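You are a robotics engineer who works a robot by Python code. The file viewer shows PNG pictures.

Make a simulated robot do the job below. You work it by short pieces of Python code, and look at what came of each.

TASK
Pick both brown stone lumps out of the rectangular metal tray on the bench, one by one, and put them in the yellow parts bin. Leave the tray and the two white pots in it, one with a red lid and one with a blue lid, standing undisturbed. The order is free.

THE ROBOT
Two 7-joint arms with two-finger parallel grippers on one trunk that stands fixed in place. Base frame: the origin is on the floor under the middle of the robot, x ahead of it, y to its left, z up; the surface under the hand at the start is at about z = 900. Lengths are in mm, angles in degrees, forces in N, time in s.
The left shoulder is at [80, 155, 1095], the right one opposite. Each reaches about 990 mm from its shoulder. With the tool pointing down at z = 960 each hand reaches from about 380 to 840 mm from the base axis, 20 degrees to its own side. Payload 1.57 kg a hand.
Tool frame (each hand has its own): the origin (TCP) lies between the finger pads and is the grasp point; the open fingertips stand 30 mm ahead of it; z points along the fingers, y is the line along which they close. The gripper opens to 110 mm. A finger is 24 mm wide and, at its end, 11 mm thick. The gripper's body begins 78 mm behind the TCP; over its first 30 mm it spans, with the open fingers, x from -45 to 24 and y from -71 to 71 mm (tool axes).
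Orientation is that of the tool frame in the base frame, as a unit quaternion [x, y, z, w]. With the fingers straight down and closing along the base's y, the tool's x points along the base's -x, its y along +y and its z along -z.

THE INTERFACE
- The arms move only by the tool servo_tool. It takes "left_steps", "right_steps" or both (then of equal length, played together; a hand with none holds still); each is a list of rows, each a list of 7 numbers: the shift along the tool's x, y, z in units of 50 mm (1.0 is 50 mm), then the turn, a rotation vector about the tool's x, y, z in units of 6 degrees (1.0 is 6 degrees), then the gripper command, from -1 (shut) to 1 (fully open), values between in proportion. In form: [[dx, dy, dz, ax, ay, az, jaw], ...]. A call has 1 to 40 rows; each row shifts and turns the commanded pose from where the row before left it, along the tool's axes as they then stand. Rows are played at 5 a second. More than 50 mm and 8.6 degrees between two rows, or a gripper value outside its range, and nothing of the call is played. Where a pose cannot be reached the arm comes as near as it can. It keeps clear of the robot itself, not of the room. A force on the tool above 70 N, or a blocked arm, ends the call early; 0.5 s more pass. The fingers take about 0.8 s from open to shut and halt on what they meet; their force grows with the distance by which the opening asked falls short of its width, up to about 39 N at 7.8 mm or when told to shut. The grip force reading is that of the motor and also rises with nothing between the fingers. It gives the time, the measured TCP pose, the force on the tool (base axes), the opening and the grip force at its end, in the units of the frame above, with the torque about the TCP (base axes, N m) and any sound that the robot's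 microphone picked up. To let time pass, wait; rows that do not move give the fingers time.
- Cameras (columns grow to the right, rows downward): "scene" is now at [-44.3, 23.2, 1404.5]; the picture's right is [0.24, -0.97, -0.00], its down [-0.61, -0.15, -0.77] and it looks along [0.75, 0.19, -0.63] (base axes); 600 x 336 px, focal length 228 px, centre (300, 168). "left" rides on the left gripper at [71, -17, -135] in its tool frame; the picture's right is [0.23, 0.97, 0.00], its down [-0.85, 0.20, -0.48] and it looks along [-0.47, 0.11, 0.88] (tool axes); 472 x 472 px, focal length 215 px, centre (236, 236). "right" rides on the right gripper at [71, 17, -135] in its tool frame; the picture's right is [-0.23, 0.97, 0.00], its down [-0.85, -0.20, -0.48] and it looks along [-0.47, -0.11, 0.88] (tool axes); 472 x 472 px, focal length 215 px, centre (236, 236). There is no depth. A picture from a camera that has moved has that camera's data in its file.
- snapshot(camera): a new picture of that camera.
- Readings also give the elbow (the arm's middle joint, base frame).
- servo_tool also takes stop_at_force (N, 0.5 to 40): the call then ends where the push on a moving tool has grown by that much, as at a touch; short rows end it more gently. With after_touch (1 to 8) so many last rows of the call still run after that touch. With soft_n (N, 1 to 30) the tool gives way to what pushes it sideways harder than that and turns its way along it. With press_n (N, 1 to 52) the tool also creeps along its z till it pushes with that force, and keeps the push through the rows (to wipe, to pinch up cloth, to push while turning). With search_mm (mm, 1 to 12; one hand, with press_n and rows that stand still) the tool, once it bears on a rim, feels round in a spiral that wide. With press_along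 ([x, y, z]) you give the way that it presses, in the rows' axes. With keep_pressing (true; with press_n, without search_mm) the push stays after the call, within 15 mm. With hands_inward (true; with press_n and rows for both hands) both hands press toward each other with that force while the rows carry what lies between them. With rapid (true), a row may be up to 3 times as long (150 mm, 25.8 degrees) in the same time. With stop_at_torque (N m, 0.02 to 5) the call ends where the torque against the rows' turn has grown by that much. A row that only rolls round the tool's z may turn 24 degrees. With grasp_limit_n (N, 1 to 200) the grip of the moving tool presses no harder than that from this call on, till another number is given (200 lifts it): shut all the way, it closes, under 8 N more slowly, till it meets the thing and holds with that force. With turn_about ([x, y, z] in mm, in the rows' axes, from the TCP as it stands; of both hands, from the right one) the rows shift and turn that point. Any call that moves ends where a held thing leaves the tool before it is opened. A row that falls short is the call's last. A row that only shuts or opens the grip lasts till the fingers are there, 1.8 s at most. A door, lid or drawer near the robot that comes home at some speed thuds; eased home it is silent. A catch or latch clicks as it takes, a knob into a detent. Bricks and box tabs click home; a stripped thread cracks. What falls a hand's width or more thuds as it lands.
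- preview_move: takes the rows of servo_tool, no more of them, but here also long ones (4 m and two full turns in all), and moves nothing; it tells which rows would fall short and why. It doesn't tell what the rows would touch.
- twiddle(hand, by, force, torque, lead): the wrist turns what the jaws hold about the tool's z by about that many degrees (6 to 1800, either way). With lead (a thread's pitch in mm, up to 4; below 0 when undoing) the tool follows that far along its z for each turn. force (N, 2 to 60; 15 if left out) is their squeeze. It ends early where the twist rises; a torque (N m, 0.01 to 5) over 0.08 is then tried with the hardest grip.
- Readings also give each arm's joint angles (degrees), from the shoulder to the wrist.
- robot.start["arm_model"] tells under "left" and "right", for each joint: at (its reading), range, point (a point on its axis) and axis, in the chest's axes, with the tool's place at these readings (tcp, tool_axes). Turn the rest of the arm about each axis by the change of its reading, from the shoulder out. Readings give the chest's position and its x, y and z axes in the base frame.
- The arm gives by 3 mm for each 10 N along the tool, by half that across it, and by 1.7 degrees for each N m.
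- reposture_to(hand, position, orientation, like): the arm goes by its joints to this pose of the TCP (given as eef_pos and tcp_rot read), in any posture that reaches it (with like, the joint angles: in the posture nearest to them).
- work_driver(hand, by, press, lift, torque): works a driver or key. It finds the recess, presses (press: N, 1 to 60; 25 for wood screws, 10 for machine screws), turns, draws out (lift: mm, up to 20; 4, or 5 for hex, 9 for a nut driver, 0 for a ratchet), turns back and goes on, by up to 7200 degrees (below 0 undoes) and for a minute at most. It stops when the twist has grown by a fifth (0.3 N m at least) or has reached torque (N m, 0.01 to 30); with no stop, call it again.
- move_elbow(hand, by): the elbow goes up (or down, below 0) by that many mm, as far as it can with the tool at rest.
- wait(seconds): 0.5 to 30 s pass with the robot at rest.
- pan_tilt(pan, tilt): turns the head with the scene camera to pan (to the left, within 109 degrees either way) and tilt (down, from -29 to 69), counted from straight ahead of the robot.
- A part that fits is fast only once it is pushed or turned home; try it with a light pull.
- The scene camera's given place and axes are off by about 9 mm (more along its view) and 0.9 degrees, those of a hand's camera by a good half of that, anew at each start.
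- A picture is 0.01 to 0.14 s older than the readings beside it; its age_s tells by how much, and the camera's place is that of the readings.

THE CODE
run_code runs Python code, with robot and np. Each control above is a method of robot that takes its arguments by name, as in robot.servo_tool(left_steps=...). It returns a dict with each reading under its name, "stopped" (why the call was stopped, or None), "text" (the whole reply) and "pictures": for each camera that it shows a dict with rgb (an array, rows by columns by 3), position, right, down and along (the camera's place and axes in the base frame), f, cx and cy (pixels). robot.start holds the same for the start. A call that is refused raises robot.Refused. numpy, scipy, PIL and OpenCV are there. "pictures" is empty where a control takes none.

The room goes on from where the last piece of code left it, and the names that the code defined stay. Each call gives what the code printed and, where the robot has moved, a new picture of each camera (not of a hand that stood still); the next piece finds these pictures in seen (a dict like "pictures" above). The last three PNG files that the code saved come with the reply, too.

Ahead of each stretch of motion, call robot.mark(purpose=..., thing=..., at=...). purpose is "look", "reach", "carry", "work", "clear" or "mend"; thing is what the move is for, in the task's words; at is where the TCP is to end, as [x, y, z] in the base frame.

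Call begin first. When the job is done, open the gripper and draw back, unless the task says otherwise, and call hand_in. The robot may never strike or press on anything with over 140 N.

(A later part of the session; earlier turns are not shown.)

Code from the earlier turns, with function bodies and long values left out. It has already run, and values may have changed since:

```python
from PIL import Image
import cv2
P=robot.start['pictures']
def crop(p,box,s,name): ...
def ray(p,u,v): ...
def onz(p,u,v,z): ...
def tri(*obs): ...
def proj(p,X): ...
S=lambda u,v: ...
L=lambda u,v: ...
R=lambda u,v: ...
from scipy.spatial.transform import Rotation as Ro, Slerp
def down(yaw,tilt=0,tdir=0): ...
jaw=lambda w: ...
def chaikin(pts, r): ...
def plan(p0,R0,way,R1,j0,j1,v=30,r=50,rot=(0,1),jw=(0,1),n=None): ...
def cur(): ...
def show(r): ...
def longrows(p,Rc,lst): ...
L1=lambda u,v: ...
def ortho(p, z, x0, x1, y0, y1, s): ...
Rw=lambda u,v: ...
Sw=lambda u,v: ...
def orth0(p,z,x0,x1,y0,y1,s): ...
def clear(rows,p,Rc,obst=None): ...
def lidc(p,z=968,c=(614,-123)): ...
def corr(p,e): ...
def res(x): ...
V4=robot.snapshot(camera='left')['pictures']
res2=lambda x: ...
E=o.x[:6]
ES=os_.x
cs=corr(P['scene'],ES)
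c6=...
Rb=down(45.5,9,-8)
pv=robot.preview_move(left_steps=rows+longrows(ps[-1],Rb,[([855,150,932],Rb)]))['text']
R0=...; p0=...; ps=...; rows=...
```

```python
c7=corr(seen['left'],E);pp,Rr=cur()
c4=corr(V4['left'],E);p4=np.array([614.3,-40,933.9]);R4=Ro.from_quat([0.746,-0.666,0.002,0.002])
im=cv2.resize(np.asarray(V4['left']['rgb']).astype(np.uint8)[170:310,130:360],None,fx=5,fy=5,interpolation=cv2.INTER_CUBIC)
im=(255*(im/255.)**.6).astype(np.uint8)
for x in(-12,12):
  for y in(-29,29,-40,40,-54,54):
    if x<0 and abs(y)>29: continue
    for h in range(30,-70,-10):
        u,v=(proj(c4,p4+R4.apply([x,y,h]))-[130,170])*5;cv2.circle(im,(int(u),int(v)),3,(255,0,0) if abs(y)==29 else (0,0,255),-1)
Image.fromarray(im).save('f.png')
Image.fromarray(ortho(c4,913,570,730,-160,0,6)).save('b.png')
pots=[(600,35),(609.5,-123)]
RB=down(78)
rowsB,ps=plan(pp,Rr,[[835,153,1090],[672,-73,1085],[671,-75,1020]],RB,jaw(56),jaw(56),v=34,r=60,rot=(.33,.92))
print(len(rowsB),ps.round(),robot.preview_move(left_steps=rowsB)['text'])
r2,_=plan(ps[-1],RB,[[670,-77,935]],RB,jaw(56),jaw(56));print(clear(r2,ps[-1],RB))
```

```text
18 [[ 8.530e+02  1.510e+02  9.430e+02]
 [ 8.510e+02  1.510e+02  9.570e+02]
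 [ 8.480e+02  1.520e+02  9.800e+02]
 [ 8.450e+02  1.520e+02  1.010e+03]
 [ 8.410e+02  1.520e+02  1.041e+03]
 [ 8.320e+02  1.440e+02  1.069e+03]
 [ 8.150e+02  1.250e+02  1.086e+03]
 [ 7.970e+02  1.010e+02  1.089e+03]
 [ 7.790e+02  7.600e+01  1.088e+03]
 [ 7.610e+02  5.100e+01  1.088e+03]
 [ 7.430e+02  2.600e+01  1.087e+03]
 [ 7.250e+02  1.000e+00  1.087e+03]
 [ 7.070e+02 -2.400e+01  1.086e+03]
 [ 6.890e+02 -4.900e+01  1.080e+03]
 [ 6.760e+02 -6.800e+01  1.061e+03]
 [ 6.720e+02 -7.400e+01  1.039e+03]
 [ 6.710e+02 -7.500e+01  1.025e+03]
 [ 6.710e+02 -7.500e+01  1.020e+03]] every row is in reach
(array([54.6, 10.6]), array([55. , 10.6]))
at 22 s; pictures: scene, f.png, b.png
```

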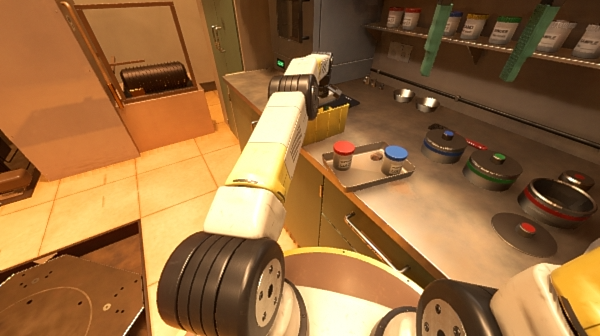

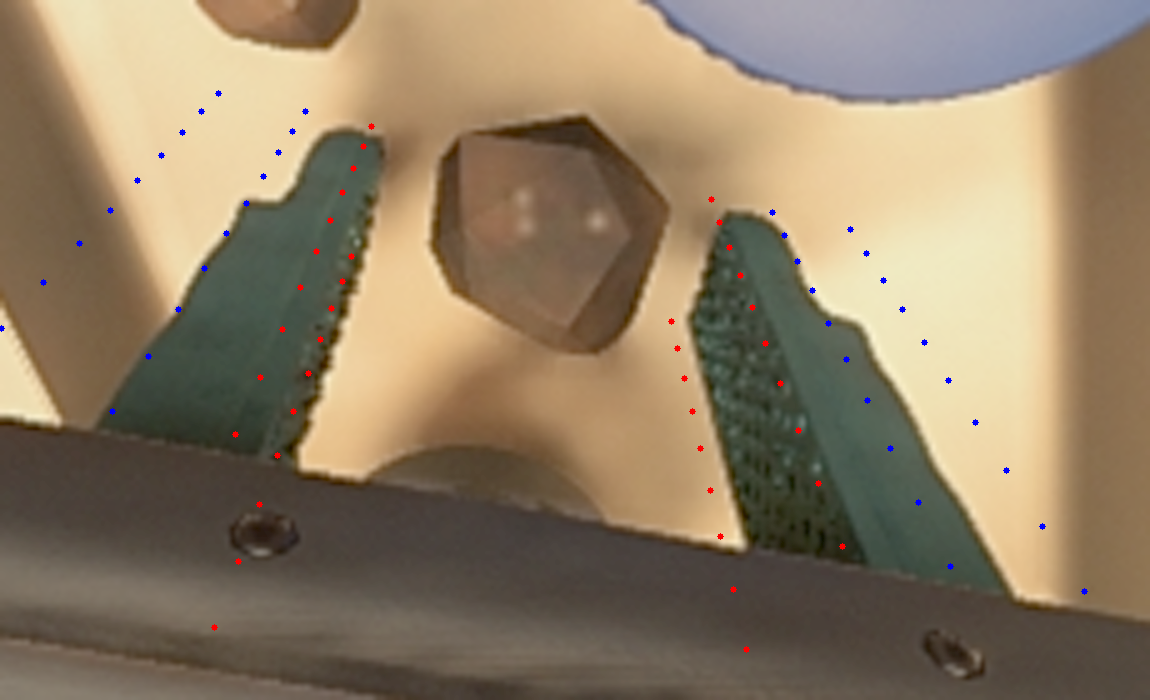

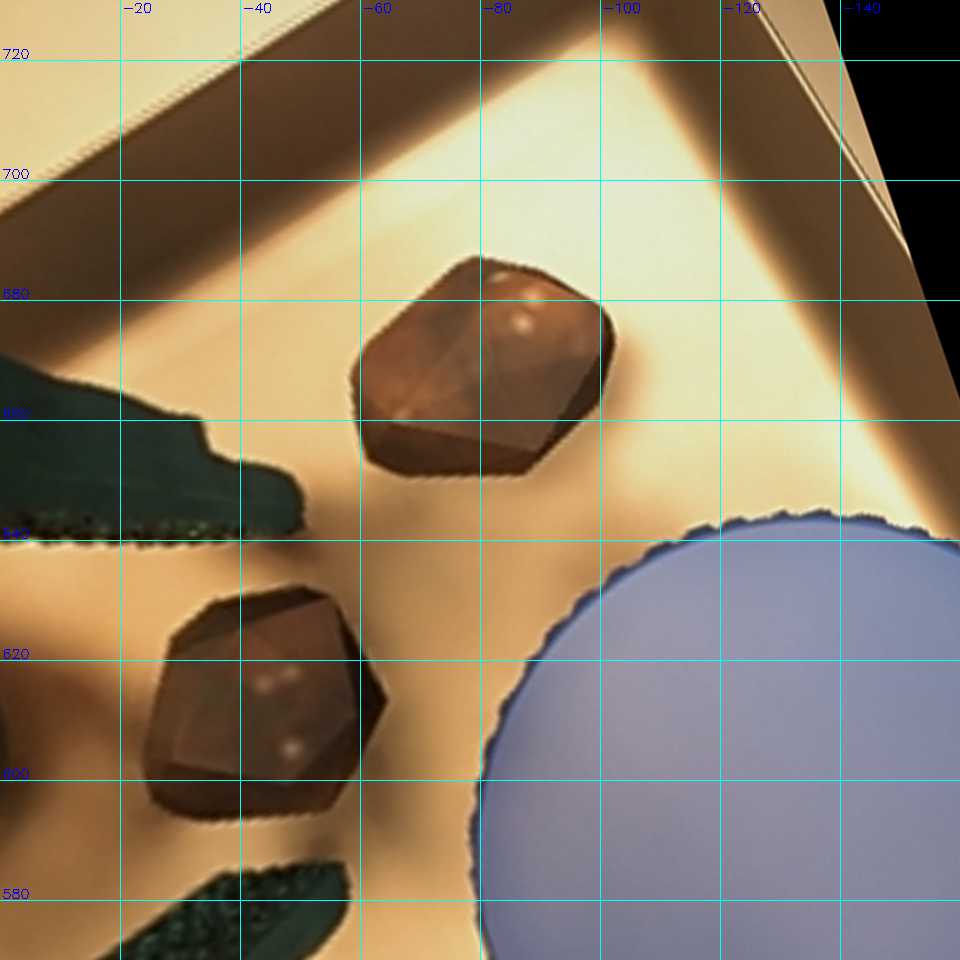

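```python
pp,Rr=cur();RB=down(13)
rowsB,ps=plan(pp,Rr,[[835,153,1090],[669,-79,1085],[669,-79,985]],RB,jaw(60),jaw(60),v=34,r=60,rot=(.3,.85))
pv=robot.preview_move(left_steps=rowsB)['text'];print(len(rowsB),pv,clear(rowsB,pp,Rr))
if 'every row' in pv:
    robot.mark(purpose="clear",thing="first brown stone lump, in the yellow parts bin",at=pp.tolist())
    st=robot.servo_tool(left_steps=[[0,0,0,0,0,0,jaw(60)]]); show(st)
    V8=robot.snapshot(camera='left')['pictures'];crop(V8['left'],(130,100,360,300),3,'l.png')
    if st['left_grip_width']>55:
        robot.mark(purpose="reach",thing="second brown stone lump",at=[669,-80,935])
        pp,Rr=cur()
        rowsB,ps=plan(pp,Rr,[[835,153,1090],[669,-79,1085],[669,-79,985]],RB,jaw(60),jaw(60),v=34,r=60,rot=(.3,.85))
        st=robot.servo_tool(left_steps=rowsB); show(st)
        V9=robot.snapshot(camera='left')['pictures']
        Image.fromarray(ortho(corr(V9['left'],E),913,590,750,-160,0,6)).save('b.png')
```

```text
19 every row is in reach (array([48.1, 20.9]), array([48.1, 20.9]))
{'stopped': None, 'clock': 22.4, 'left_eef_pos': [854.8, 149.3, 939.1], 'left_tcp_rot': [-0.387, 0.919, -0.037, 0.069], 'left_wrist_force': [-0.2, -1.1, 2.9], 'left_mean force': [-0.23, 0.49, 1.59], 'left_ft_torque': [0.03, 0.02, 0.02], 'left_grip_width': 59.7, 'left_grasp_force': 0.1, 'left_joint angles': [-1.6, 70.8, -2.0, 26.6, -6.8, 73.6, 47.4], 'left_elbow': [462.7, 157.0, 1189.6]}
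{'stopped': None, 'clock': 27.1, 'left_eef_pos': [667.7, -79.0, 983.6], 'left_tcp_rot': [-0.112, 0.994, -0.001, 0.002], 'left_wrist_force': [0.9, 0.5, 0.0], 'left_ft_torque': [0.0, 0.03, 0.03], 'left_grip_width': 60.5, 'left_grasp_force': 0.0, 'left_joint angles': [-21.7, 47.4, 2.6, 72.8, -11.5, 63.7, 41.9], 'left_elbow': [374.6, 73.7, 1347.4]}
at 27 s; pictures: scene, left, l.png, b.png
```

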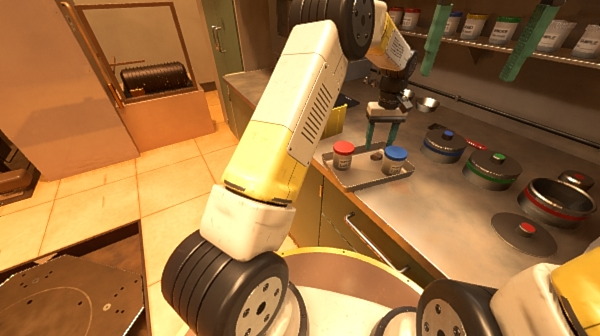

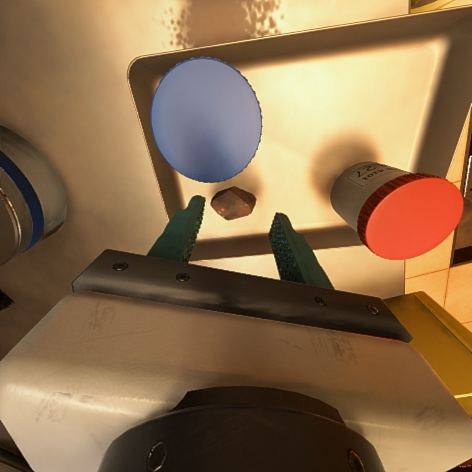

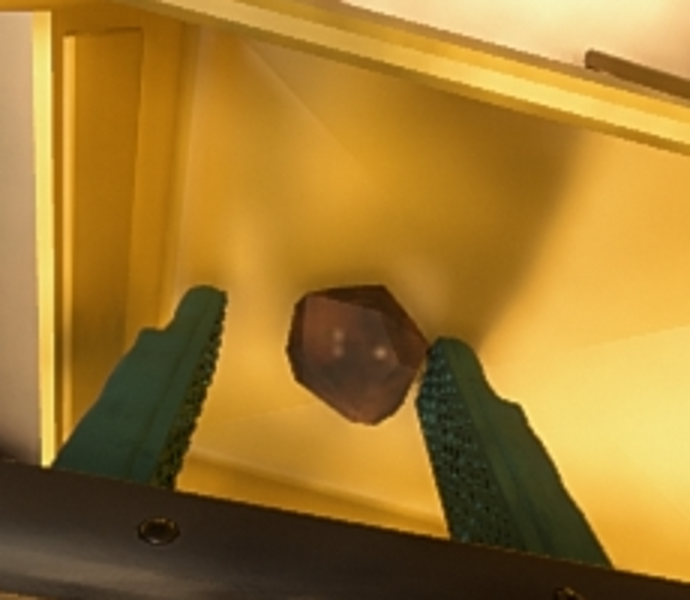

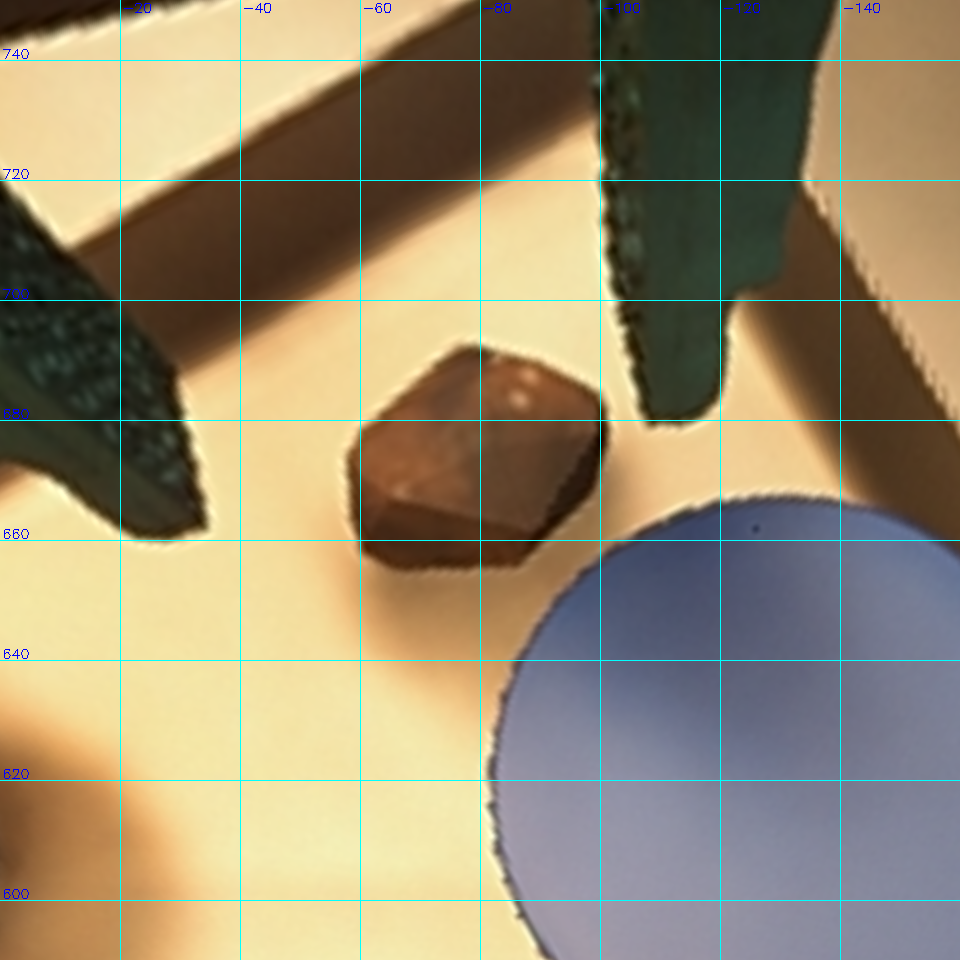

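```python
p0,R0=cur()
robot.mark(purpose="reach",thing="second brown stone lump",at=[671,-79.5,935])
rows,ps=plan(p0,R0,[[670.5,-79.5,935]],down(12),jaw(60),jaw(60),n=6)
st=robot.servo_tool(left_steps=rows,stop_at_force=4); show(st)
V10=robot.snapshot(camera='left')['pictures']
crop(V10['left'],(130,100,360,300),4,'l.png')
```

```text
{'stopped': None, 'clock': 29.7, 'left_eef_pos': [671.8, -77.5, 936.3], 'left_tcp_rot': [-0.104, 0.995, 0.001, -0.001], 'left_wrist_force': [0.2, -0.1, 0.0], 'left_ft_torque': [-0.01, -0.01, 0.02], 'left_grip_width': 60.5, 'left_grasp_force': 0.0, 'left_joint angles': [-21.2, 50.9, 2.3, 74.4, -12.0, 58.8, 41.2], 'left_elbow': [385.6, 70.2, 1328.8]}
at 30 s; pictures: scene, left, l.png
```

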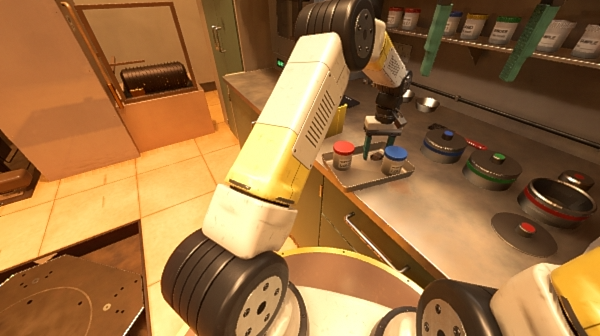

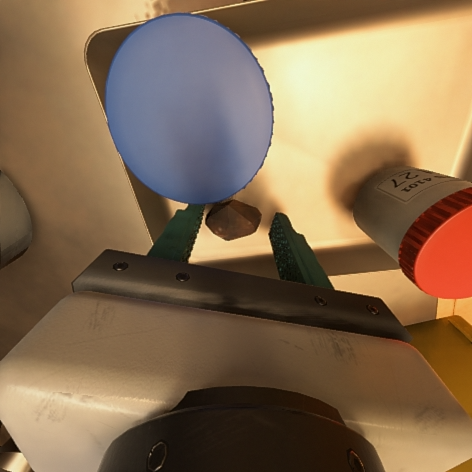

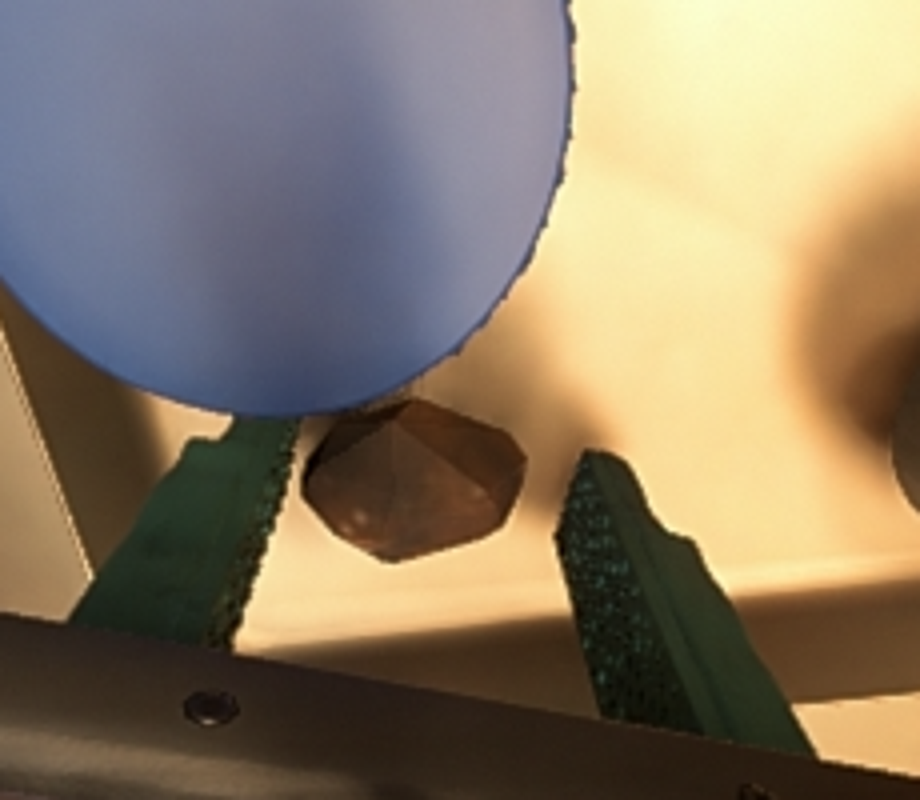

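```python
st=robot.servo_tool(left_steps=[[0,-2/50,1/50,0,0,0,-1]]+[[0,0,0,0,0,0,-1]]*4,grasp_limit_n=20); show(st)
V11=robot.snapshot(camera='left')['pictures']
crop(V11['left'],(130,100,360,300),4,'l.png')
```

```text
{'stopped': None, 'clock': 30.8, 'left_eef_pos': [670.7, -78.9, 933.8], 'left_tcp_rot': [-0.104, 0.995, -0.002, -0.002], 'left_wrist_force': [0.0, -0.8, -0.5], 'left_mean force': [0.04, -0.58, -0.37], 'left_ft_torque': [-0.03, -0.02, 0.01], 'left_grip_width': 45.3, 'left_grasp_force': 17.2, 'left_joint angles': [-21.1, 51.1, 2.4, 74.1, -11.8, 58.8, 41.1], 'left_elbow': [387.7, 69.7, 1326.8]}
at 31 s; pictures: scene, left, l.png
```

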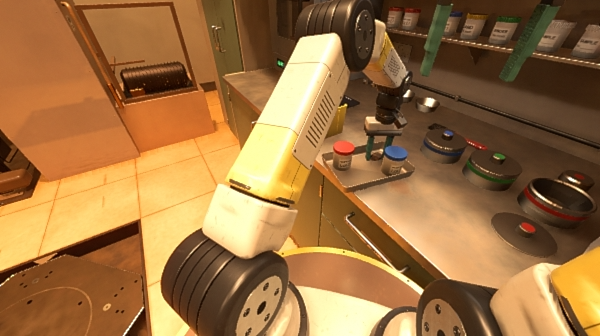

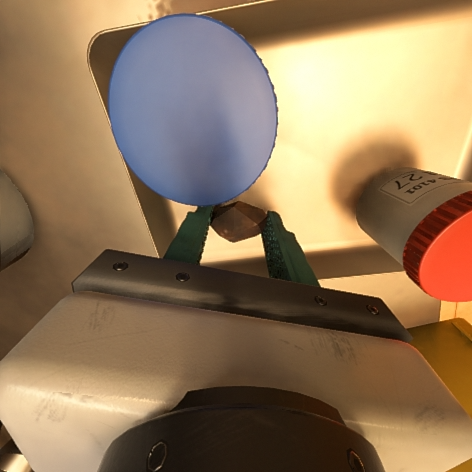

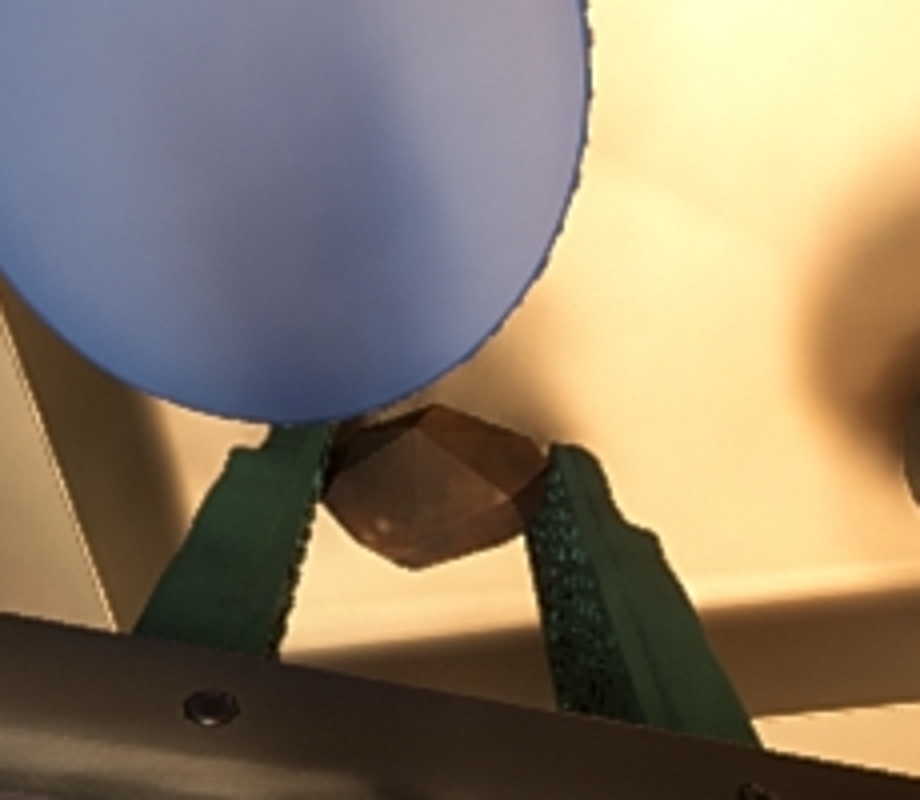

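```python
p0,R0=cur();Rb=down(45.5,5,0)
rows,ps=plan(p0,R0,[[672,-78,1088],[792,166,1085],[793,167,1045]],Rb,-1,-1,v=32,r=65,rot=(.22,.9))
pv=robot.preview_move(left_steps=rows)['text'];print(len(rows),pv,clear([r[:6]+[jaw(45)] for r in rows],p0,R0));print(ps.round().astype(int).tolist())
if 'every row' in pv:
    robot.mark(purpose="carry",thing="second brown stone lump to the yellow parts bin",at=[792,166,936])
    st=robot.servo_tool(left_steps=rows); show(st)
    V12=robot.snapshot(camera='left')['pictures'];c12=corr(V12['left'],E)
    Image.fromarray(ortho(c12,912,660,990,20,340,3)).save('o2.png')
```

```text
18 every row is in reach (array([46.7, 21.9]), array([99, 99]))
[[671, -79, 939], [671, -79, 952], [671, -79, 973], [671, -79, 1002], [672, -78, 1031], [675, -72, 1059], [684, -54, 1079], [696, -30, 1087], [709, -4, 1087], [721, 22, 1087], [734, 48, 1086], [747, 74, 1086], [759, 100, 1086], [772, 125, 1084], [784, 150, 1077], [791, 164, 1063], [793, 167, 1050], [793, 167, 1045]]
{'stopped': None, 'clock': 34.9, 'left_eef_pos': [795.3, 168.2, 1045.9], 'left_tcp_rot': [-0.385, 0.922, -0.015, 0.045], 'left_wrist_force': [0.2, -0.5, 0.4], 'left_ft_torque': [-0.01, 0.02, -0.03], 'left_grip_width': 45.3, 'left_grasp_force': 17.1, 'left_joint angles': [-3.8, 53.5, -5.6, 44.1, -5.2, 77.2, 46.3], 'left_elbow': [416.4, 168.3, 1299.3]}
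at 35 s; pictures: scene, left, o2.png
```

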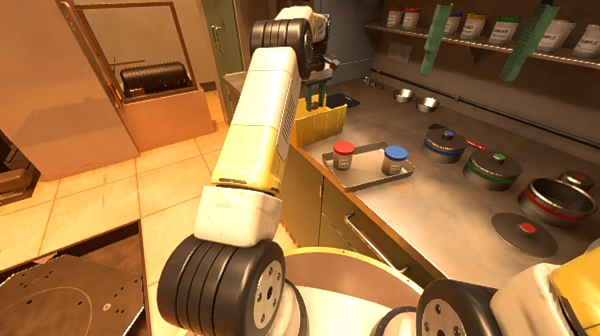

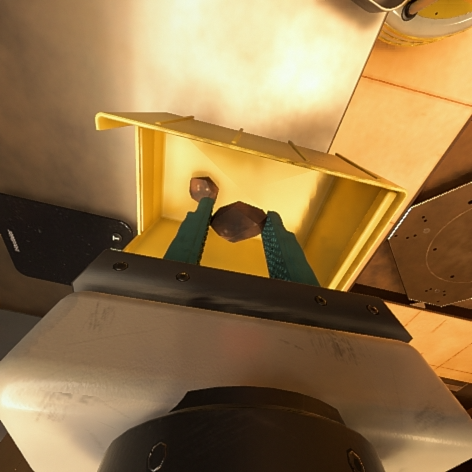

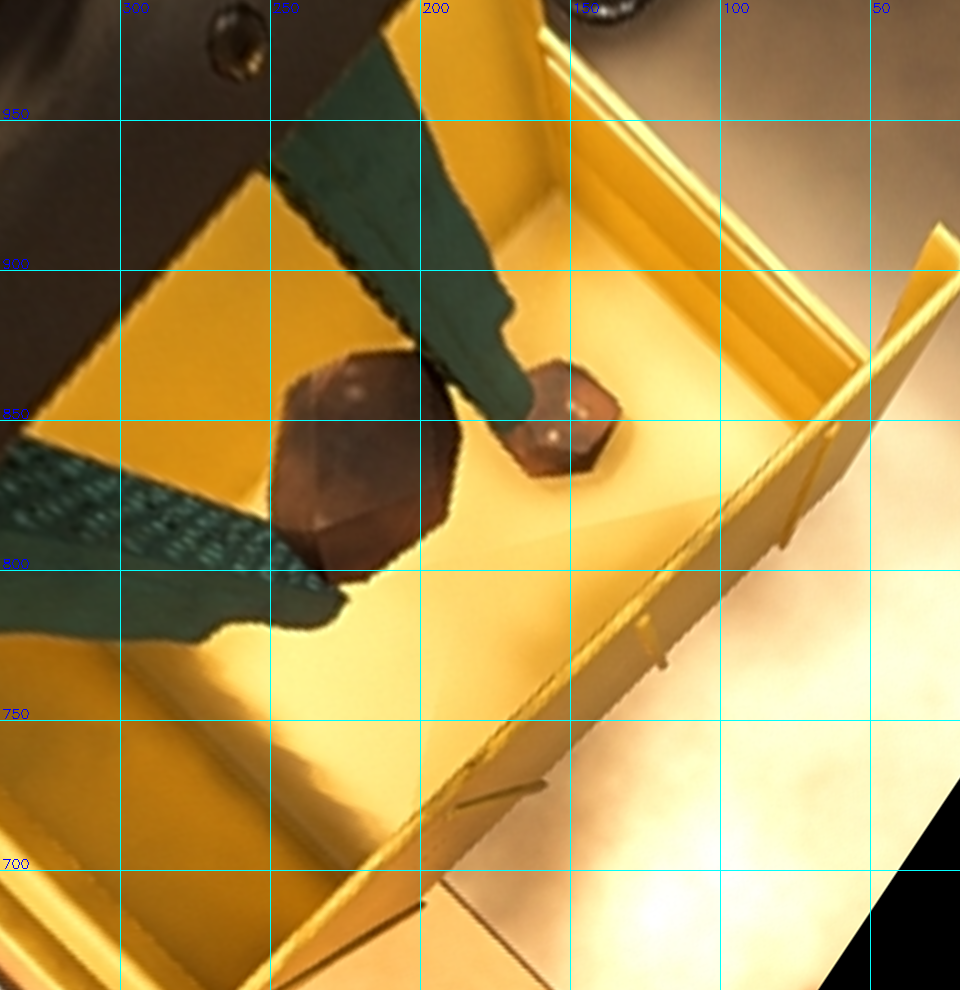

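```python
p0,R0=cur();Rb=down(45.5,1,0)
rows,ps=plan(p0,R0,[[788,166,946]],Rb,-1,-1,v=22)
pv=robot.preview_move(left_steps=rows)['text'];print(len(rows),pv)
if 'every row' in pv:
    robot.mark(purpose="carry",thing="second brown stone lump to the yellow parts bin",at=[788,166,936])
    st=robot.servo_tool(left_steps=rows); show(st)
    if not st['stopped']:
        p0,R0=cur();rows,ps=plan(p0,R0,[[p0[0],p0[1],933]],R0,-1,-1,n=6)
        st=robot.servo_tool(left_steps=rows,stop_at_force=3); show(st)
```

```text
6 every row is in reach
{'stopped': None, 'clock': 37.3, 'left_eef_pos': [785.0, 164.8, 948.5], 'left_tcp_rot': [-0.386, 0.923, -0.007, 0.002], 'left_wrist_force': [-0.6, -0.5, 0.6], 'left_ft_torque': [0.0, -0.01, -0.03], 'left_grip_width': 45.3, 'left_grasp_force': 16.8, 'left_joint angles': [-1.7, 58.7, -3.3, 49.2, -6.1, 71.4, 47.2], 'left_elbow': [436.8, 174.6, 1264.4]}
{'stopped': "stopped in row 6 (left hand): the force on the tool changed by as much as was asked; the commanded pose now lies on the row's line, as far along as the tool got", 'clock': 39.0, 'left_eef_pos': [786.0, 162.2, 935.5], 'left_tcp_rot': [-0.386, 0.923, -0.007, 0.002], 'left_wrist_force': [-0.1, -0.8, 0.2], 'left_ft_torque': [-0.01, 0.06, 0.03], 'left_grip_width': 45.3, 'left_grasp_force': 16.9, 'left_joint angles': [-1.6, 59.7, -3.4, 49.7, -6.1, 70.0, 47.2], 'left_elbow': [439.2, 171.5, 1259.0]}
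stopped in row 6 (left hand): the force on the tool changed by as much as was asked; the commanded pose now lies on the row's line, as far along as the tool got
at 39 s; pictures: scene, left
```

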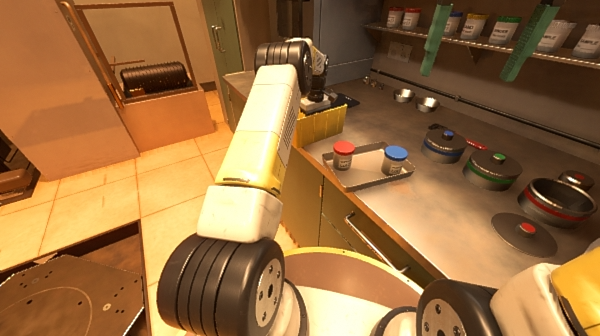

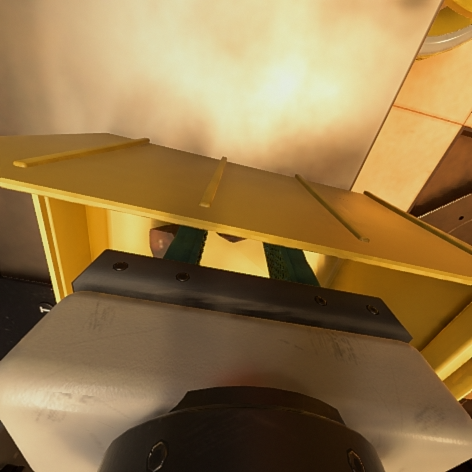

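```python
pp,Rr=cur();Re=down(45.5,7,0)
way=[[788,168,1040],[785,200,1130]]
rows,ps=plan(pp,Rr,way,Re,jaw(60),1,v=30,r=50,rot=(.4,1),jw=(.45,.9))
pv=robot.preview_move(left_steps=rows)['text'];print(len(rows),pv)
if 'every row' in pv:
    robot.mark(purpose="clear",thing="second brown stone lump, in the yellow parts bin",at=way[-1])
    st=robot.servo_tool(left_steps=[[0,0,0,0,0,0,jaw(60)]]); show(st)
    if st['left_grip_width']>55:
        pp,Rr=cur();rows,ps=plan(pp,Rr,way,Re,jaw(60),1,v=30,r=50,rot=(.4,1),jw=(.45,.9))
        st=robot.servo_tool(left_steps=rows); show(st)
        W={c:robot.snapshot(camera=c)['pictures'][c] for c in('scene','right','left')}
        def pair(c,box,s,name):
            a=[Image.fromarray(np.asarray(q[c]['rgb']).astype(np.uint8)).crop(box) for q in(P,W)]
            Image.fromarray(np.hstack([np.array(i.resize((i.width*s,i.height*s),Image.BICUBIC)) for i in a])).save(name)
        pair('scene',(260,70,440,210),4,'s.png');pair('right',(210,140,360,290),4,'r.png');crop(W['left'],(100,80,400,300),3,'l.png')
```

```text
9 every row is in reach
{'stopped': None, 'clock': 39.5, 'left_eef_pos': [785.9, 162.0, 935.7], 'left_tcp_rot': [-0.385, 0.923, -0.006, 0.002], 'left_wrist_force': [-0.8, 0.6, -0.3], 'left_mean force': [0.01, -0.01, 0.41], 'left_ft_torque': [0.0, 0.01, 0.0], 'left_grip_width': 60.8, 'left_grasp_force': 0.1, 'left_joint angles': [-1.6, 59.7, -3.4, 49.6, -6.1, 70.1, 47.2], 'left_elbow': [439.2, 171.5, 1259.0]}
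{'stopped': None, 'clock': 41.8, 'left_eef_pos': [782.9, 199.6, 1128.9], 'left_tcp_rot': [-0.387, 0.92, -0.02, 0.058], 'left_wrist_force': [-0.5, 0.2, -0.2], 'left_ft_torque': [0.0, 0.02, 0.0], 'left_grip_width': 109.8, 'left_grasp_force': 0.2, 'left_joint angles': [-1.5, 49.8, -4.2, 37.0, -6.2, 85.8, 44.1], 'left_elbow': [405.2, 183.6, 1317.0]}
at 42 s; pictures: scene, left, s.png, r.png, l.png
```

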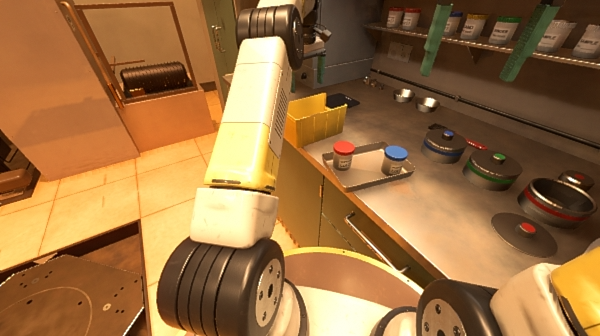

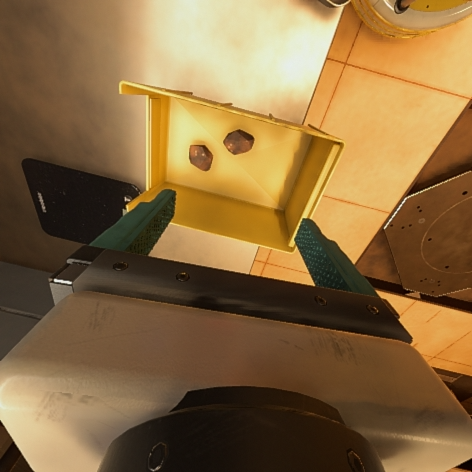

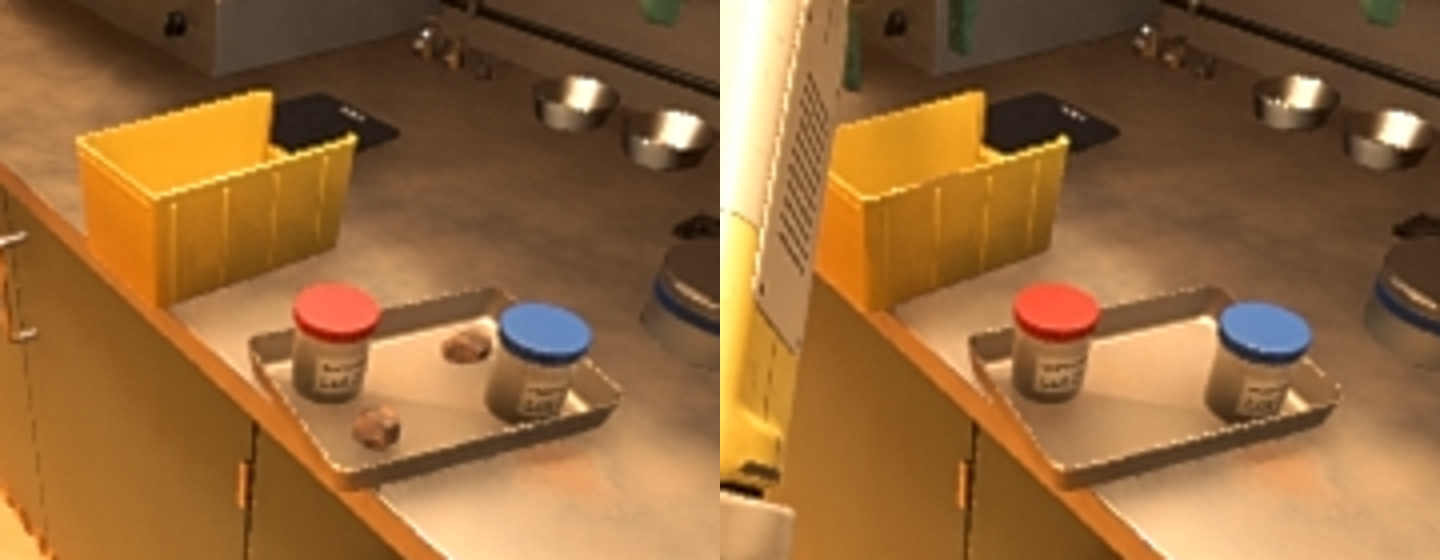

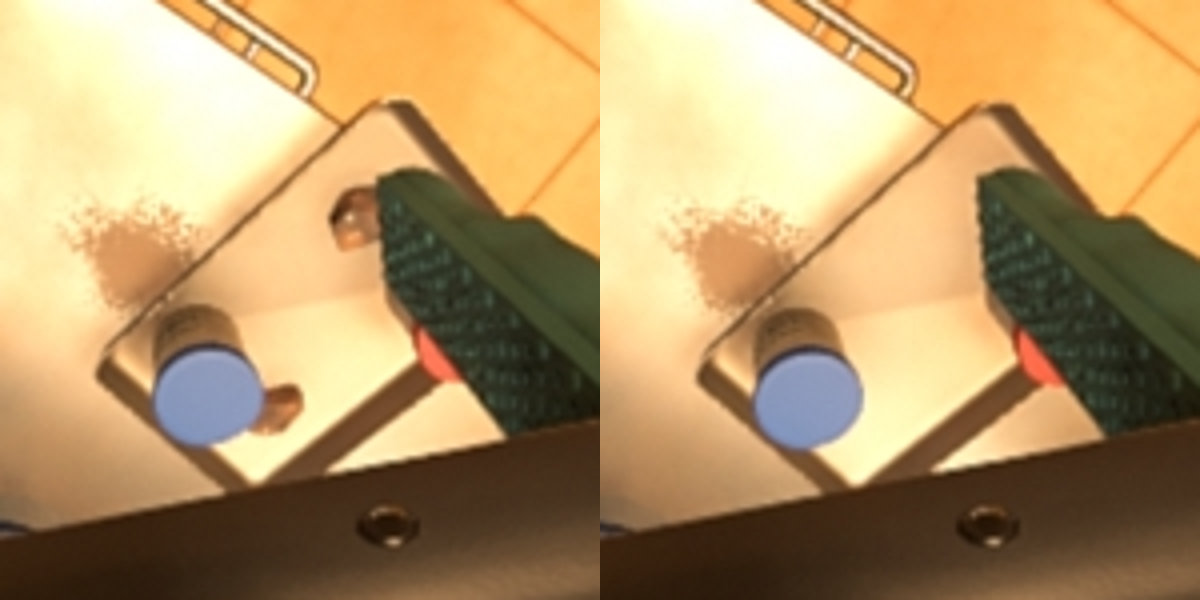

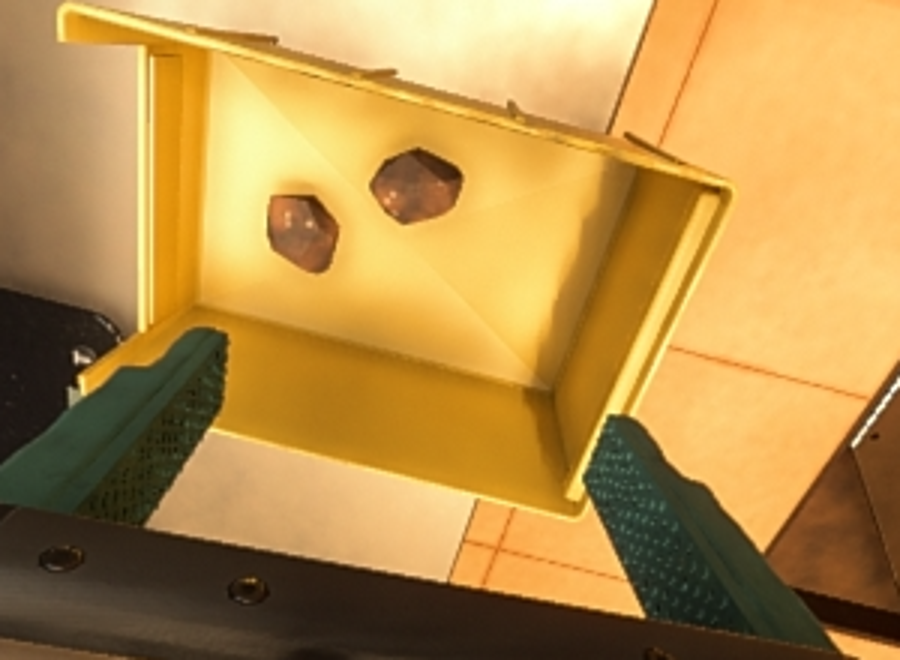

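```python
cw=corr(W['left'],E)
Image.fromarray(np.hstack([ortho(c,1019,660,990,20,340,1.6) for c in(c6,c12,cw)])).save('o.png')
c8=corr(V8['left'],E)
Image.fromarray(np.hstack([ortho(c,1019,660,990,20,340,1.6) for c in(c6,c7,c8)])).save('o2.png')
csw=corr(W['scene'],ES)
for a,b in(((355,136),(1067,138)),((157,198),(865,201)),((272,92),(983,92))):
    print((onz(csw,260+(b[0]-720)/4,70+b[1]/4,1019)-onz(cs,260+a[0]/4,70+a[1]/4,1019)).round(1))
```

```text
[-7.4  7.4  0. ]
[-8.   8.6  0. ]
[-3.5  9.4  0. ]
at 42 s; pictures: o.png, o2.png
```

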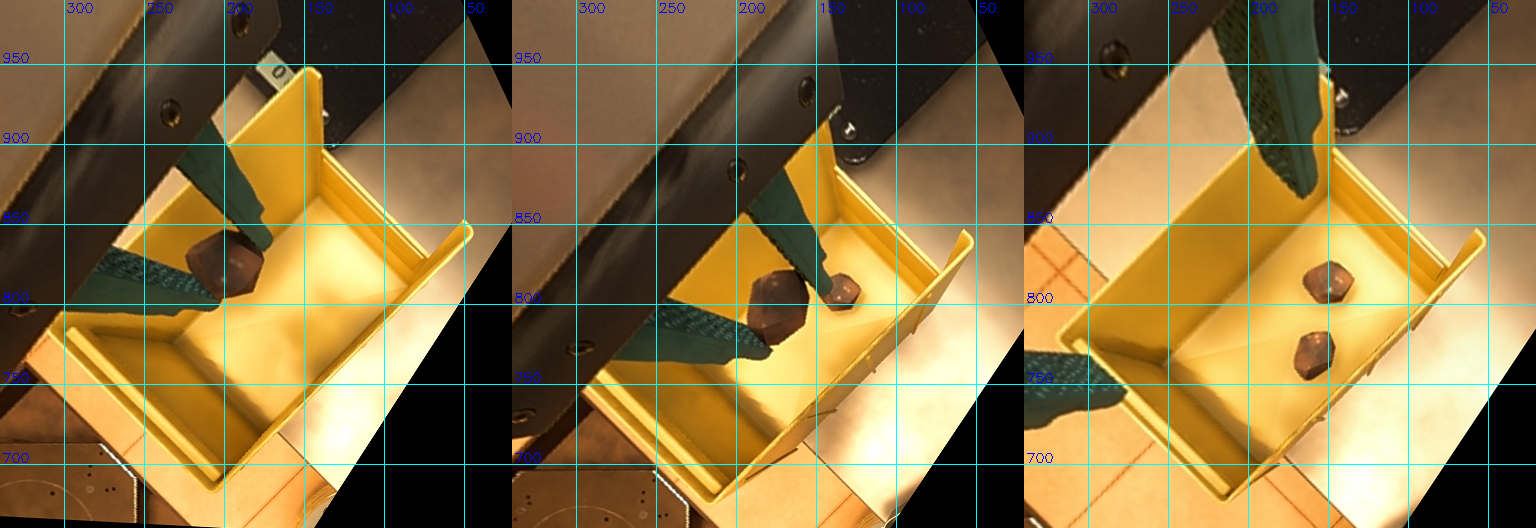

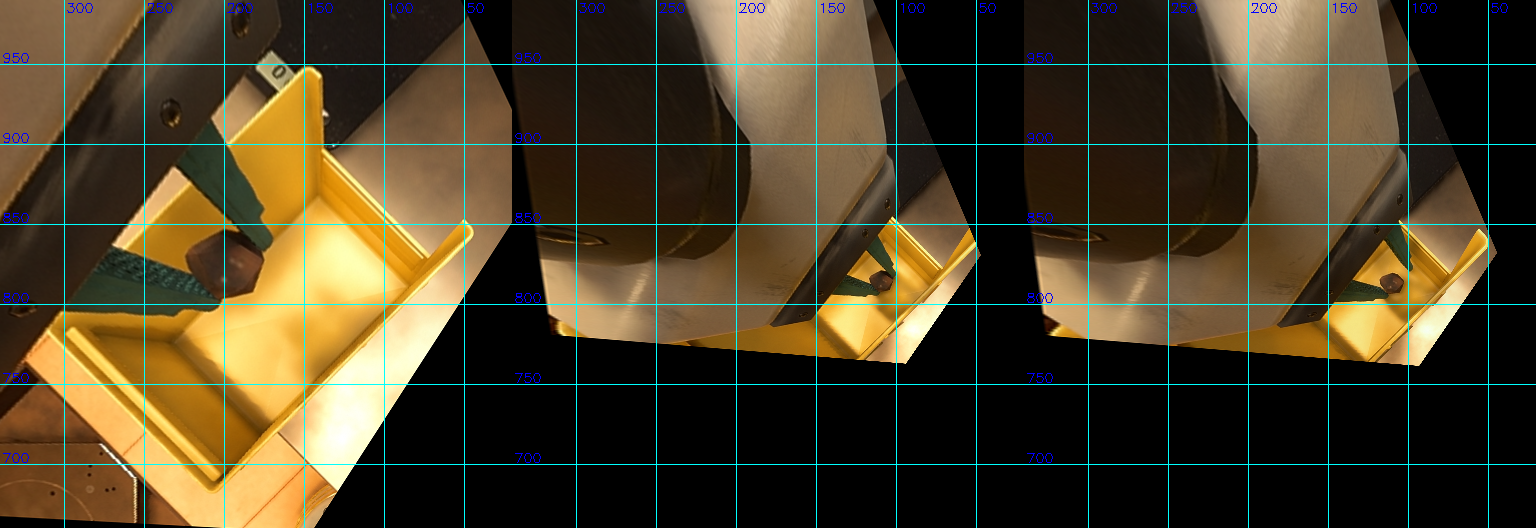

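Request:
hand_in()

```text
Handed in.
```

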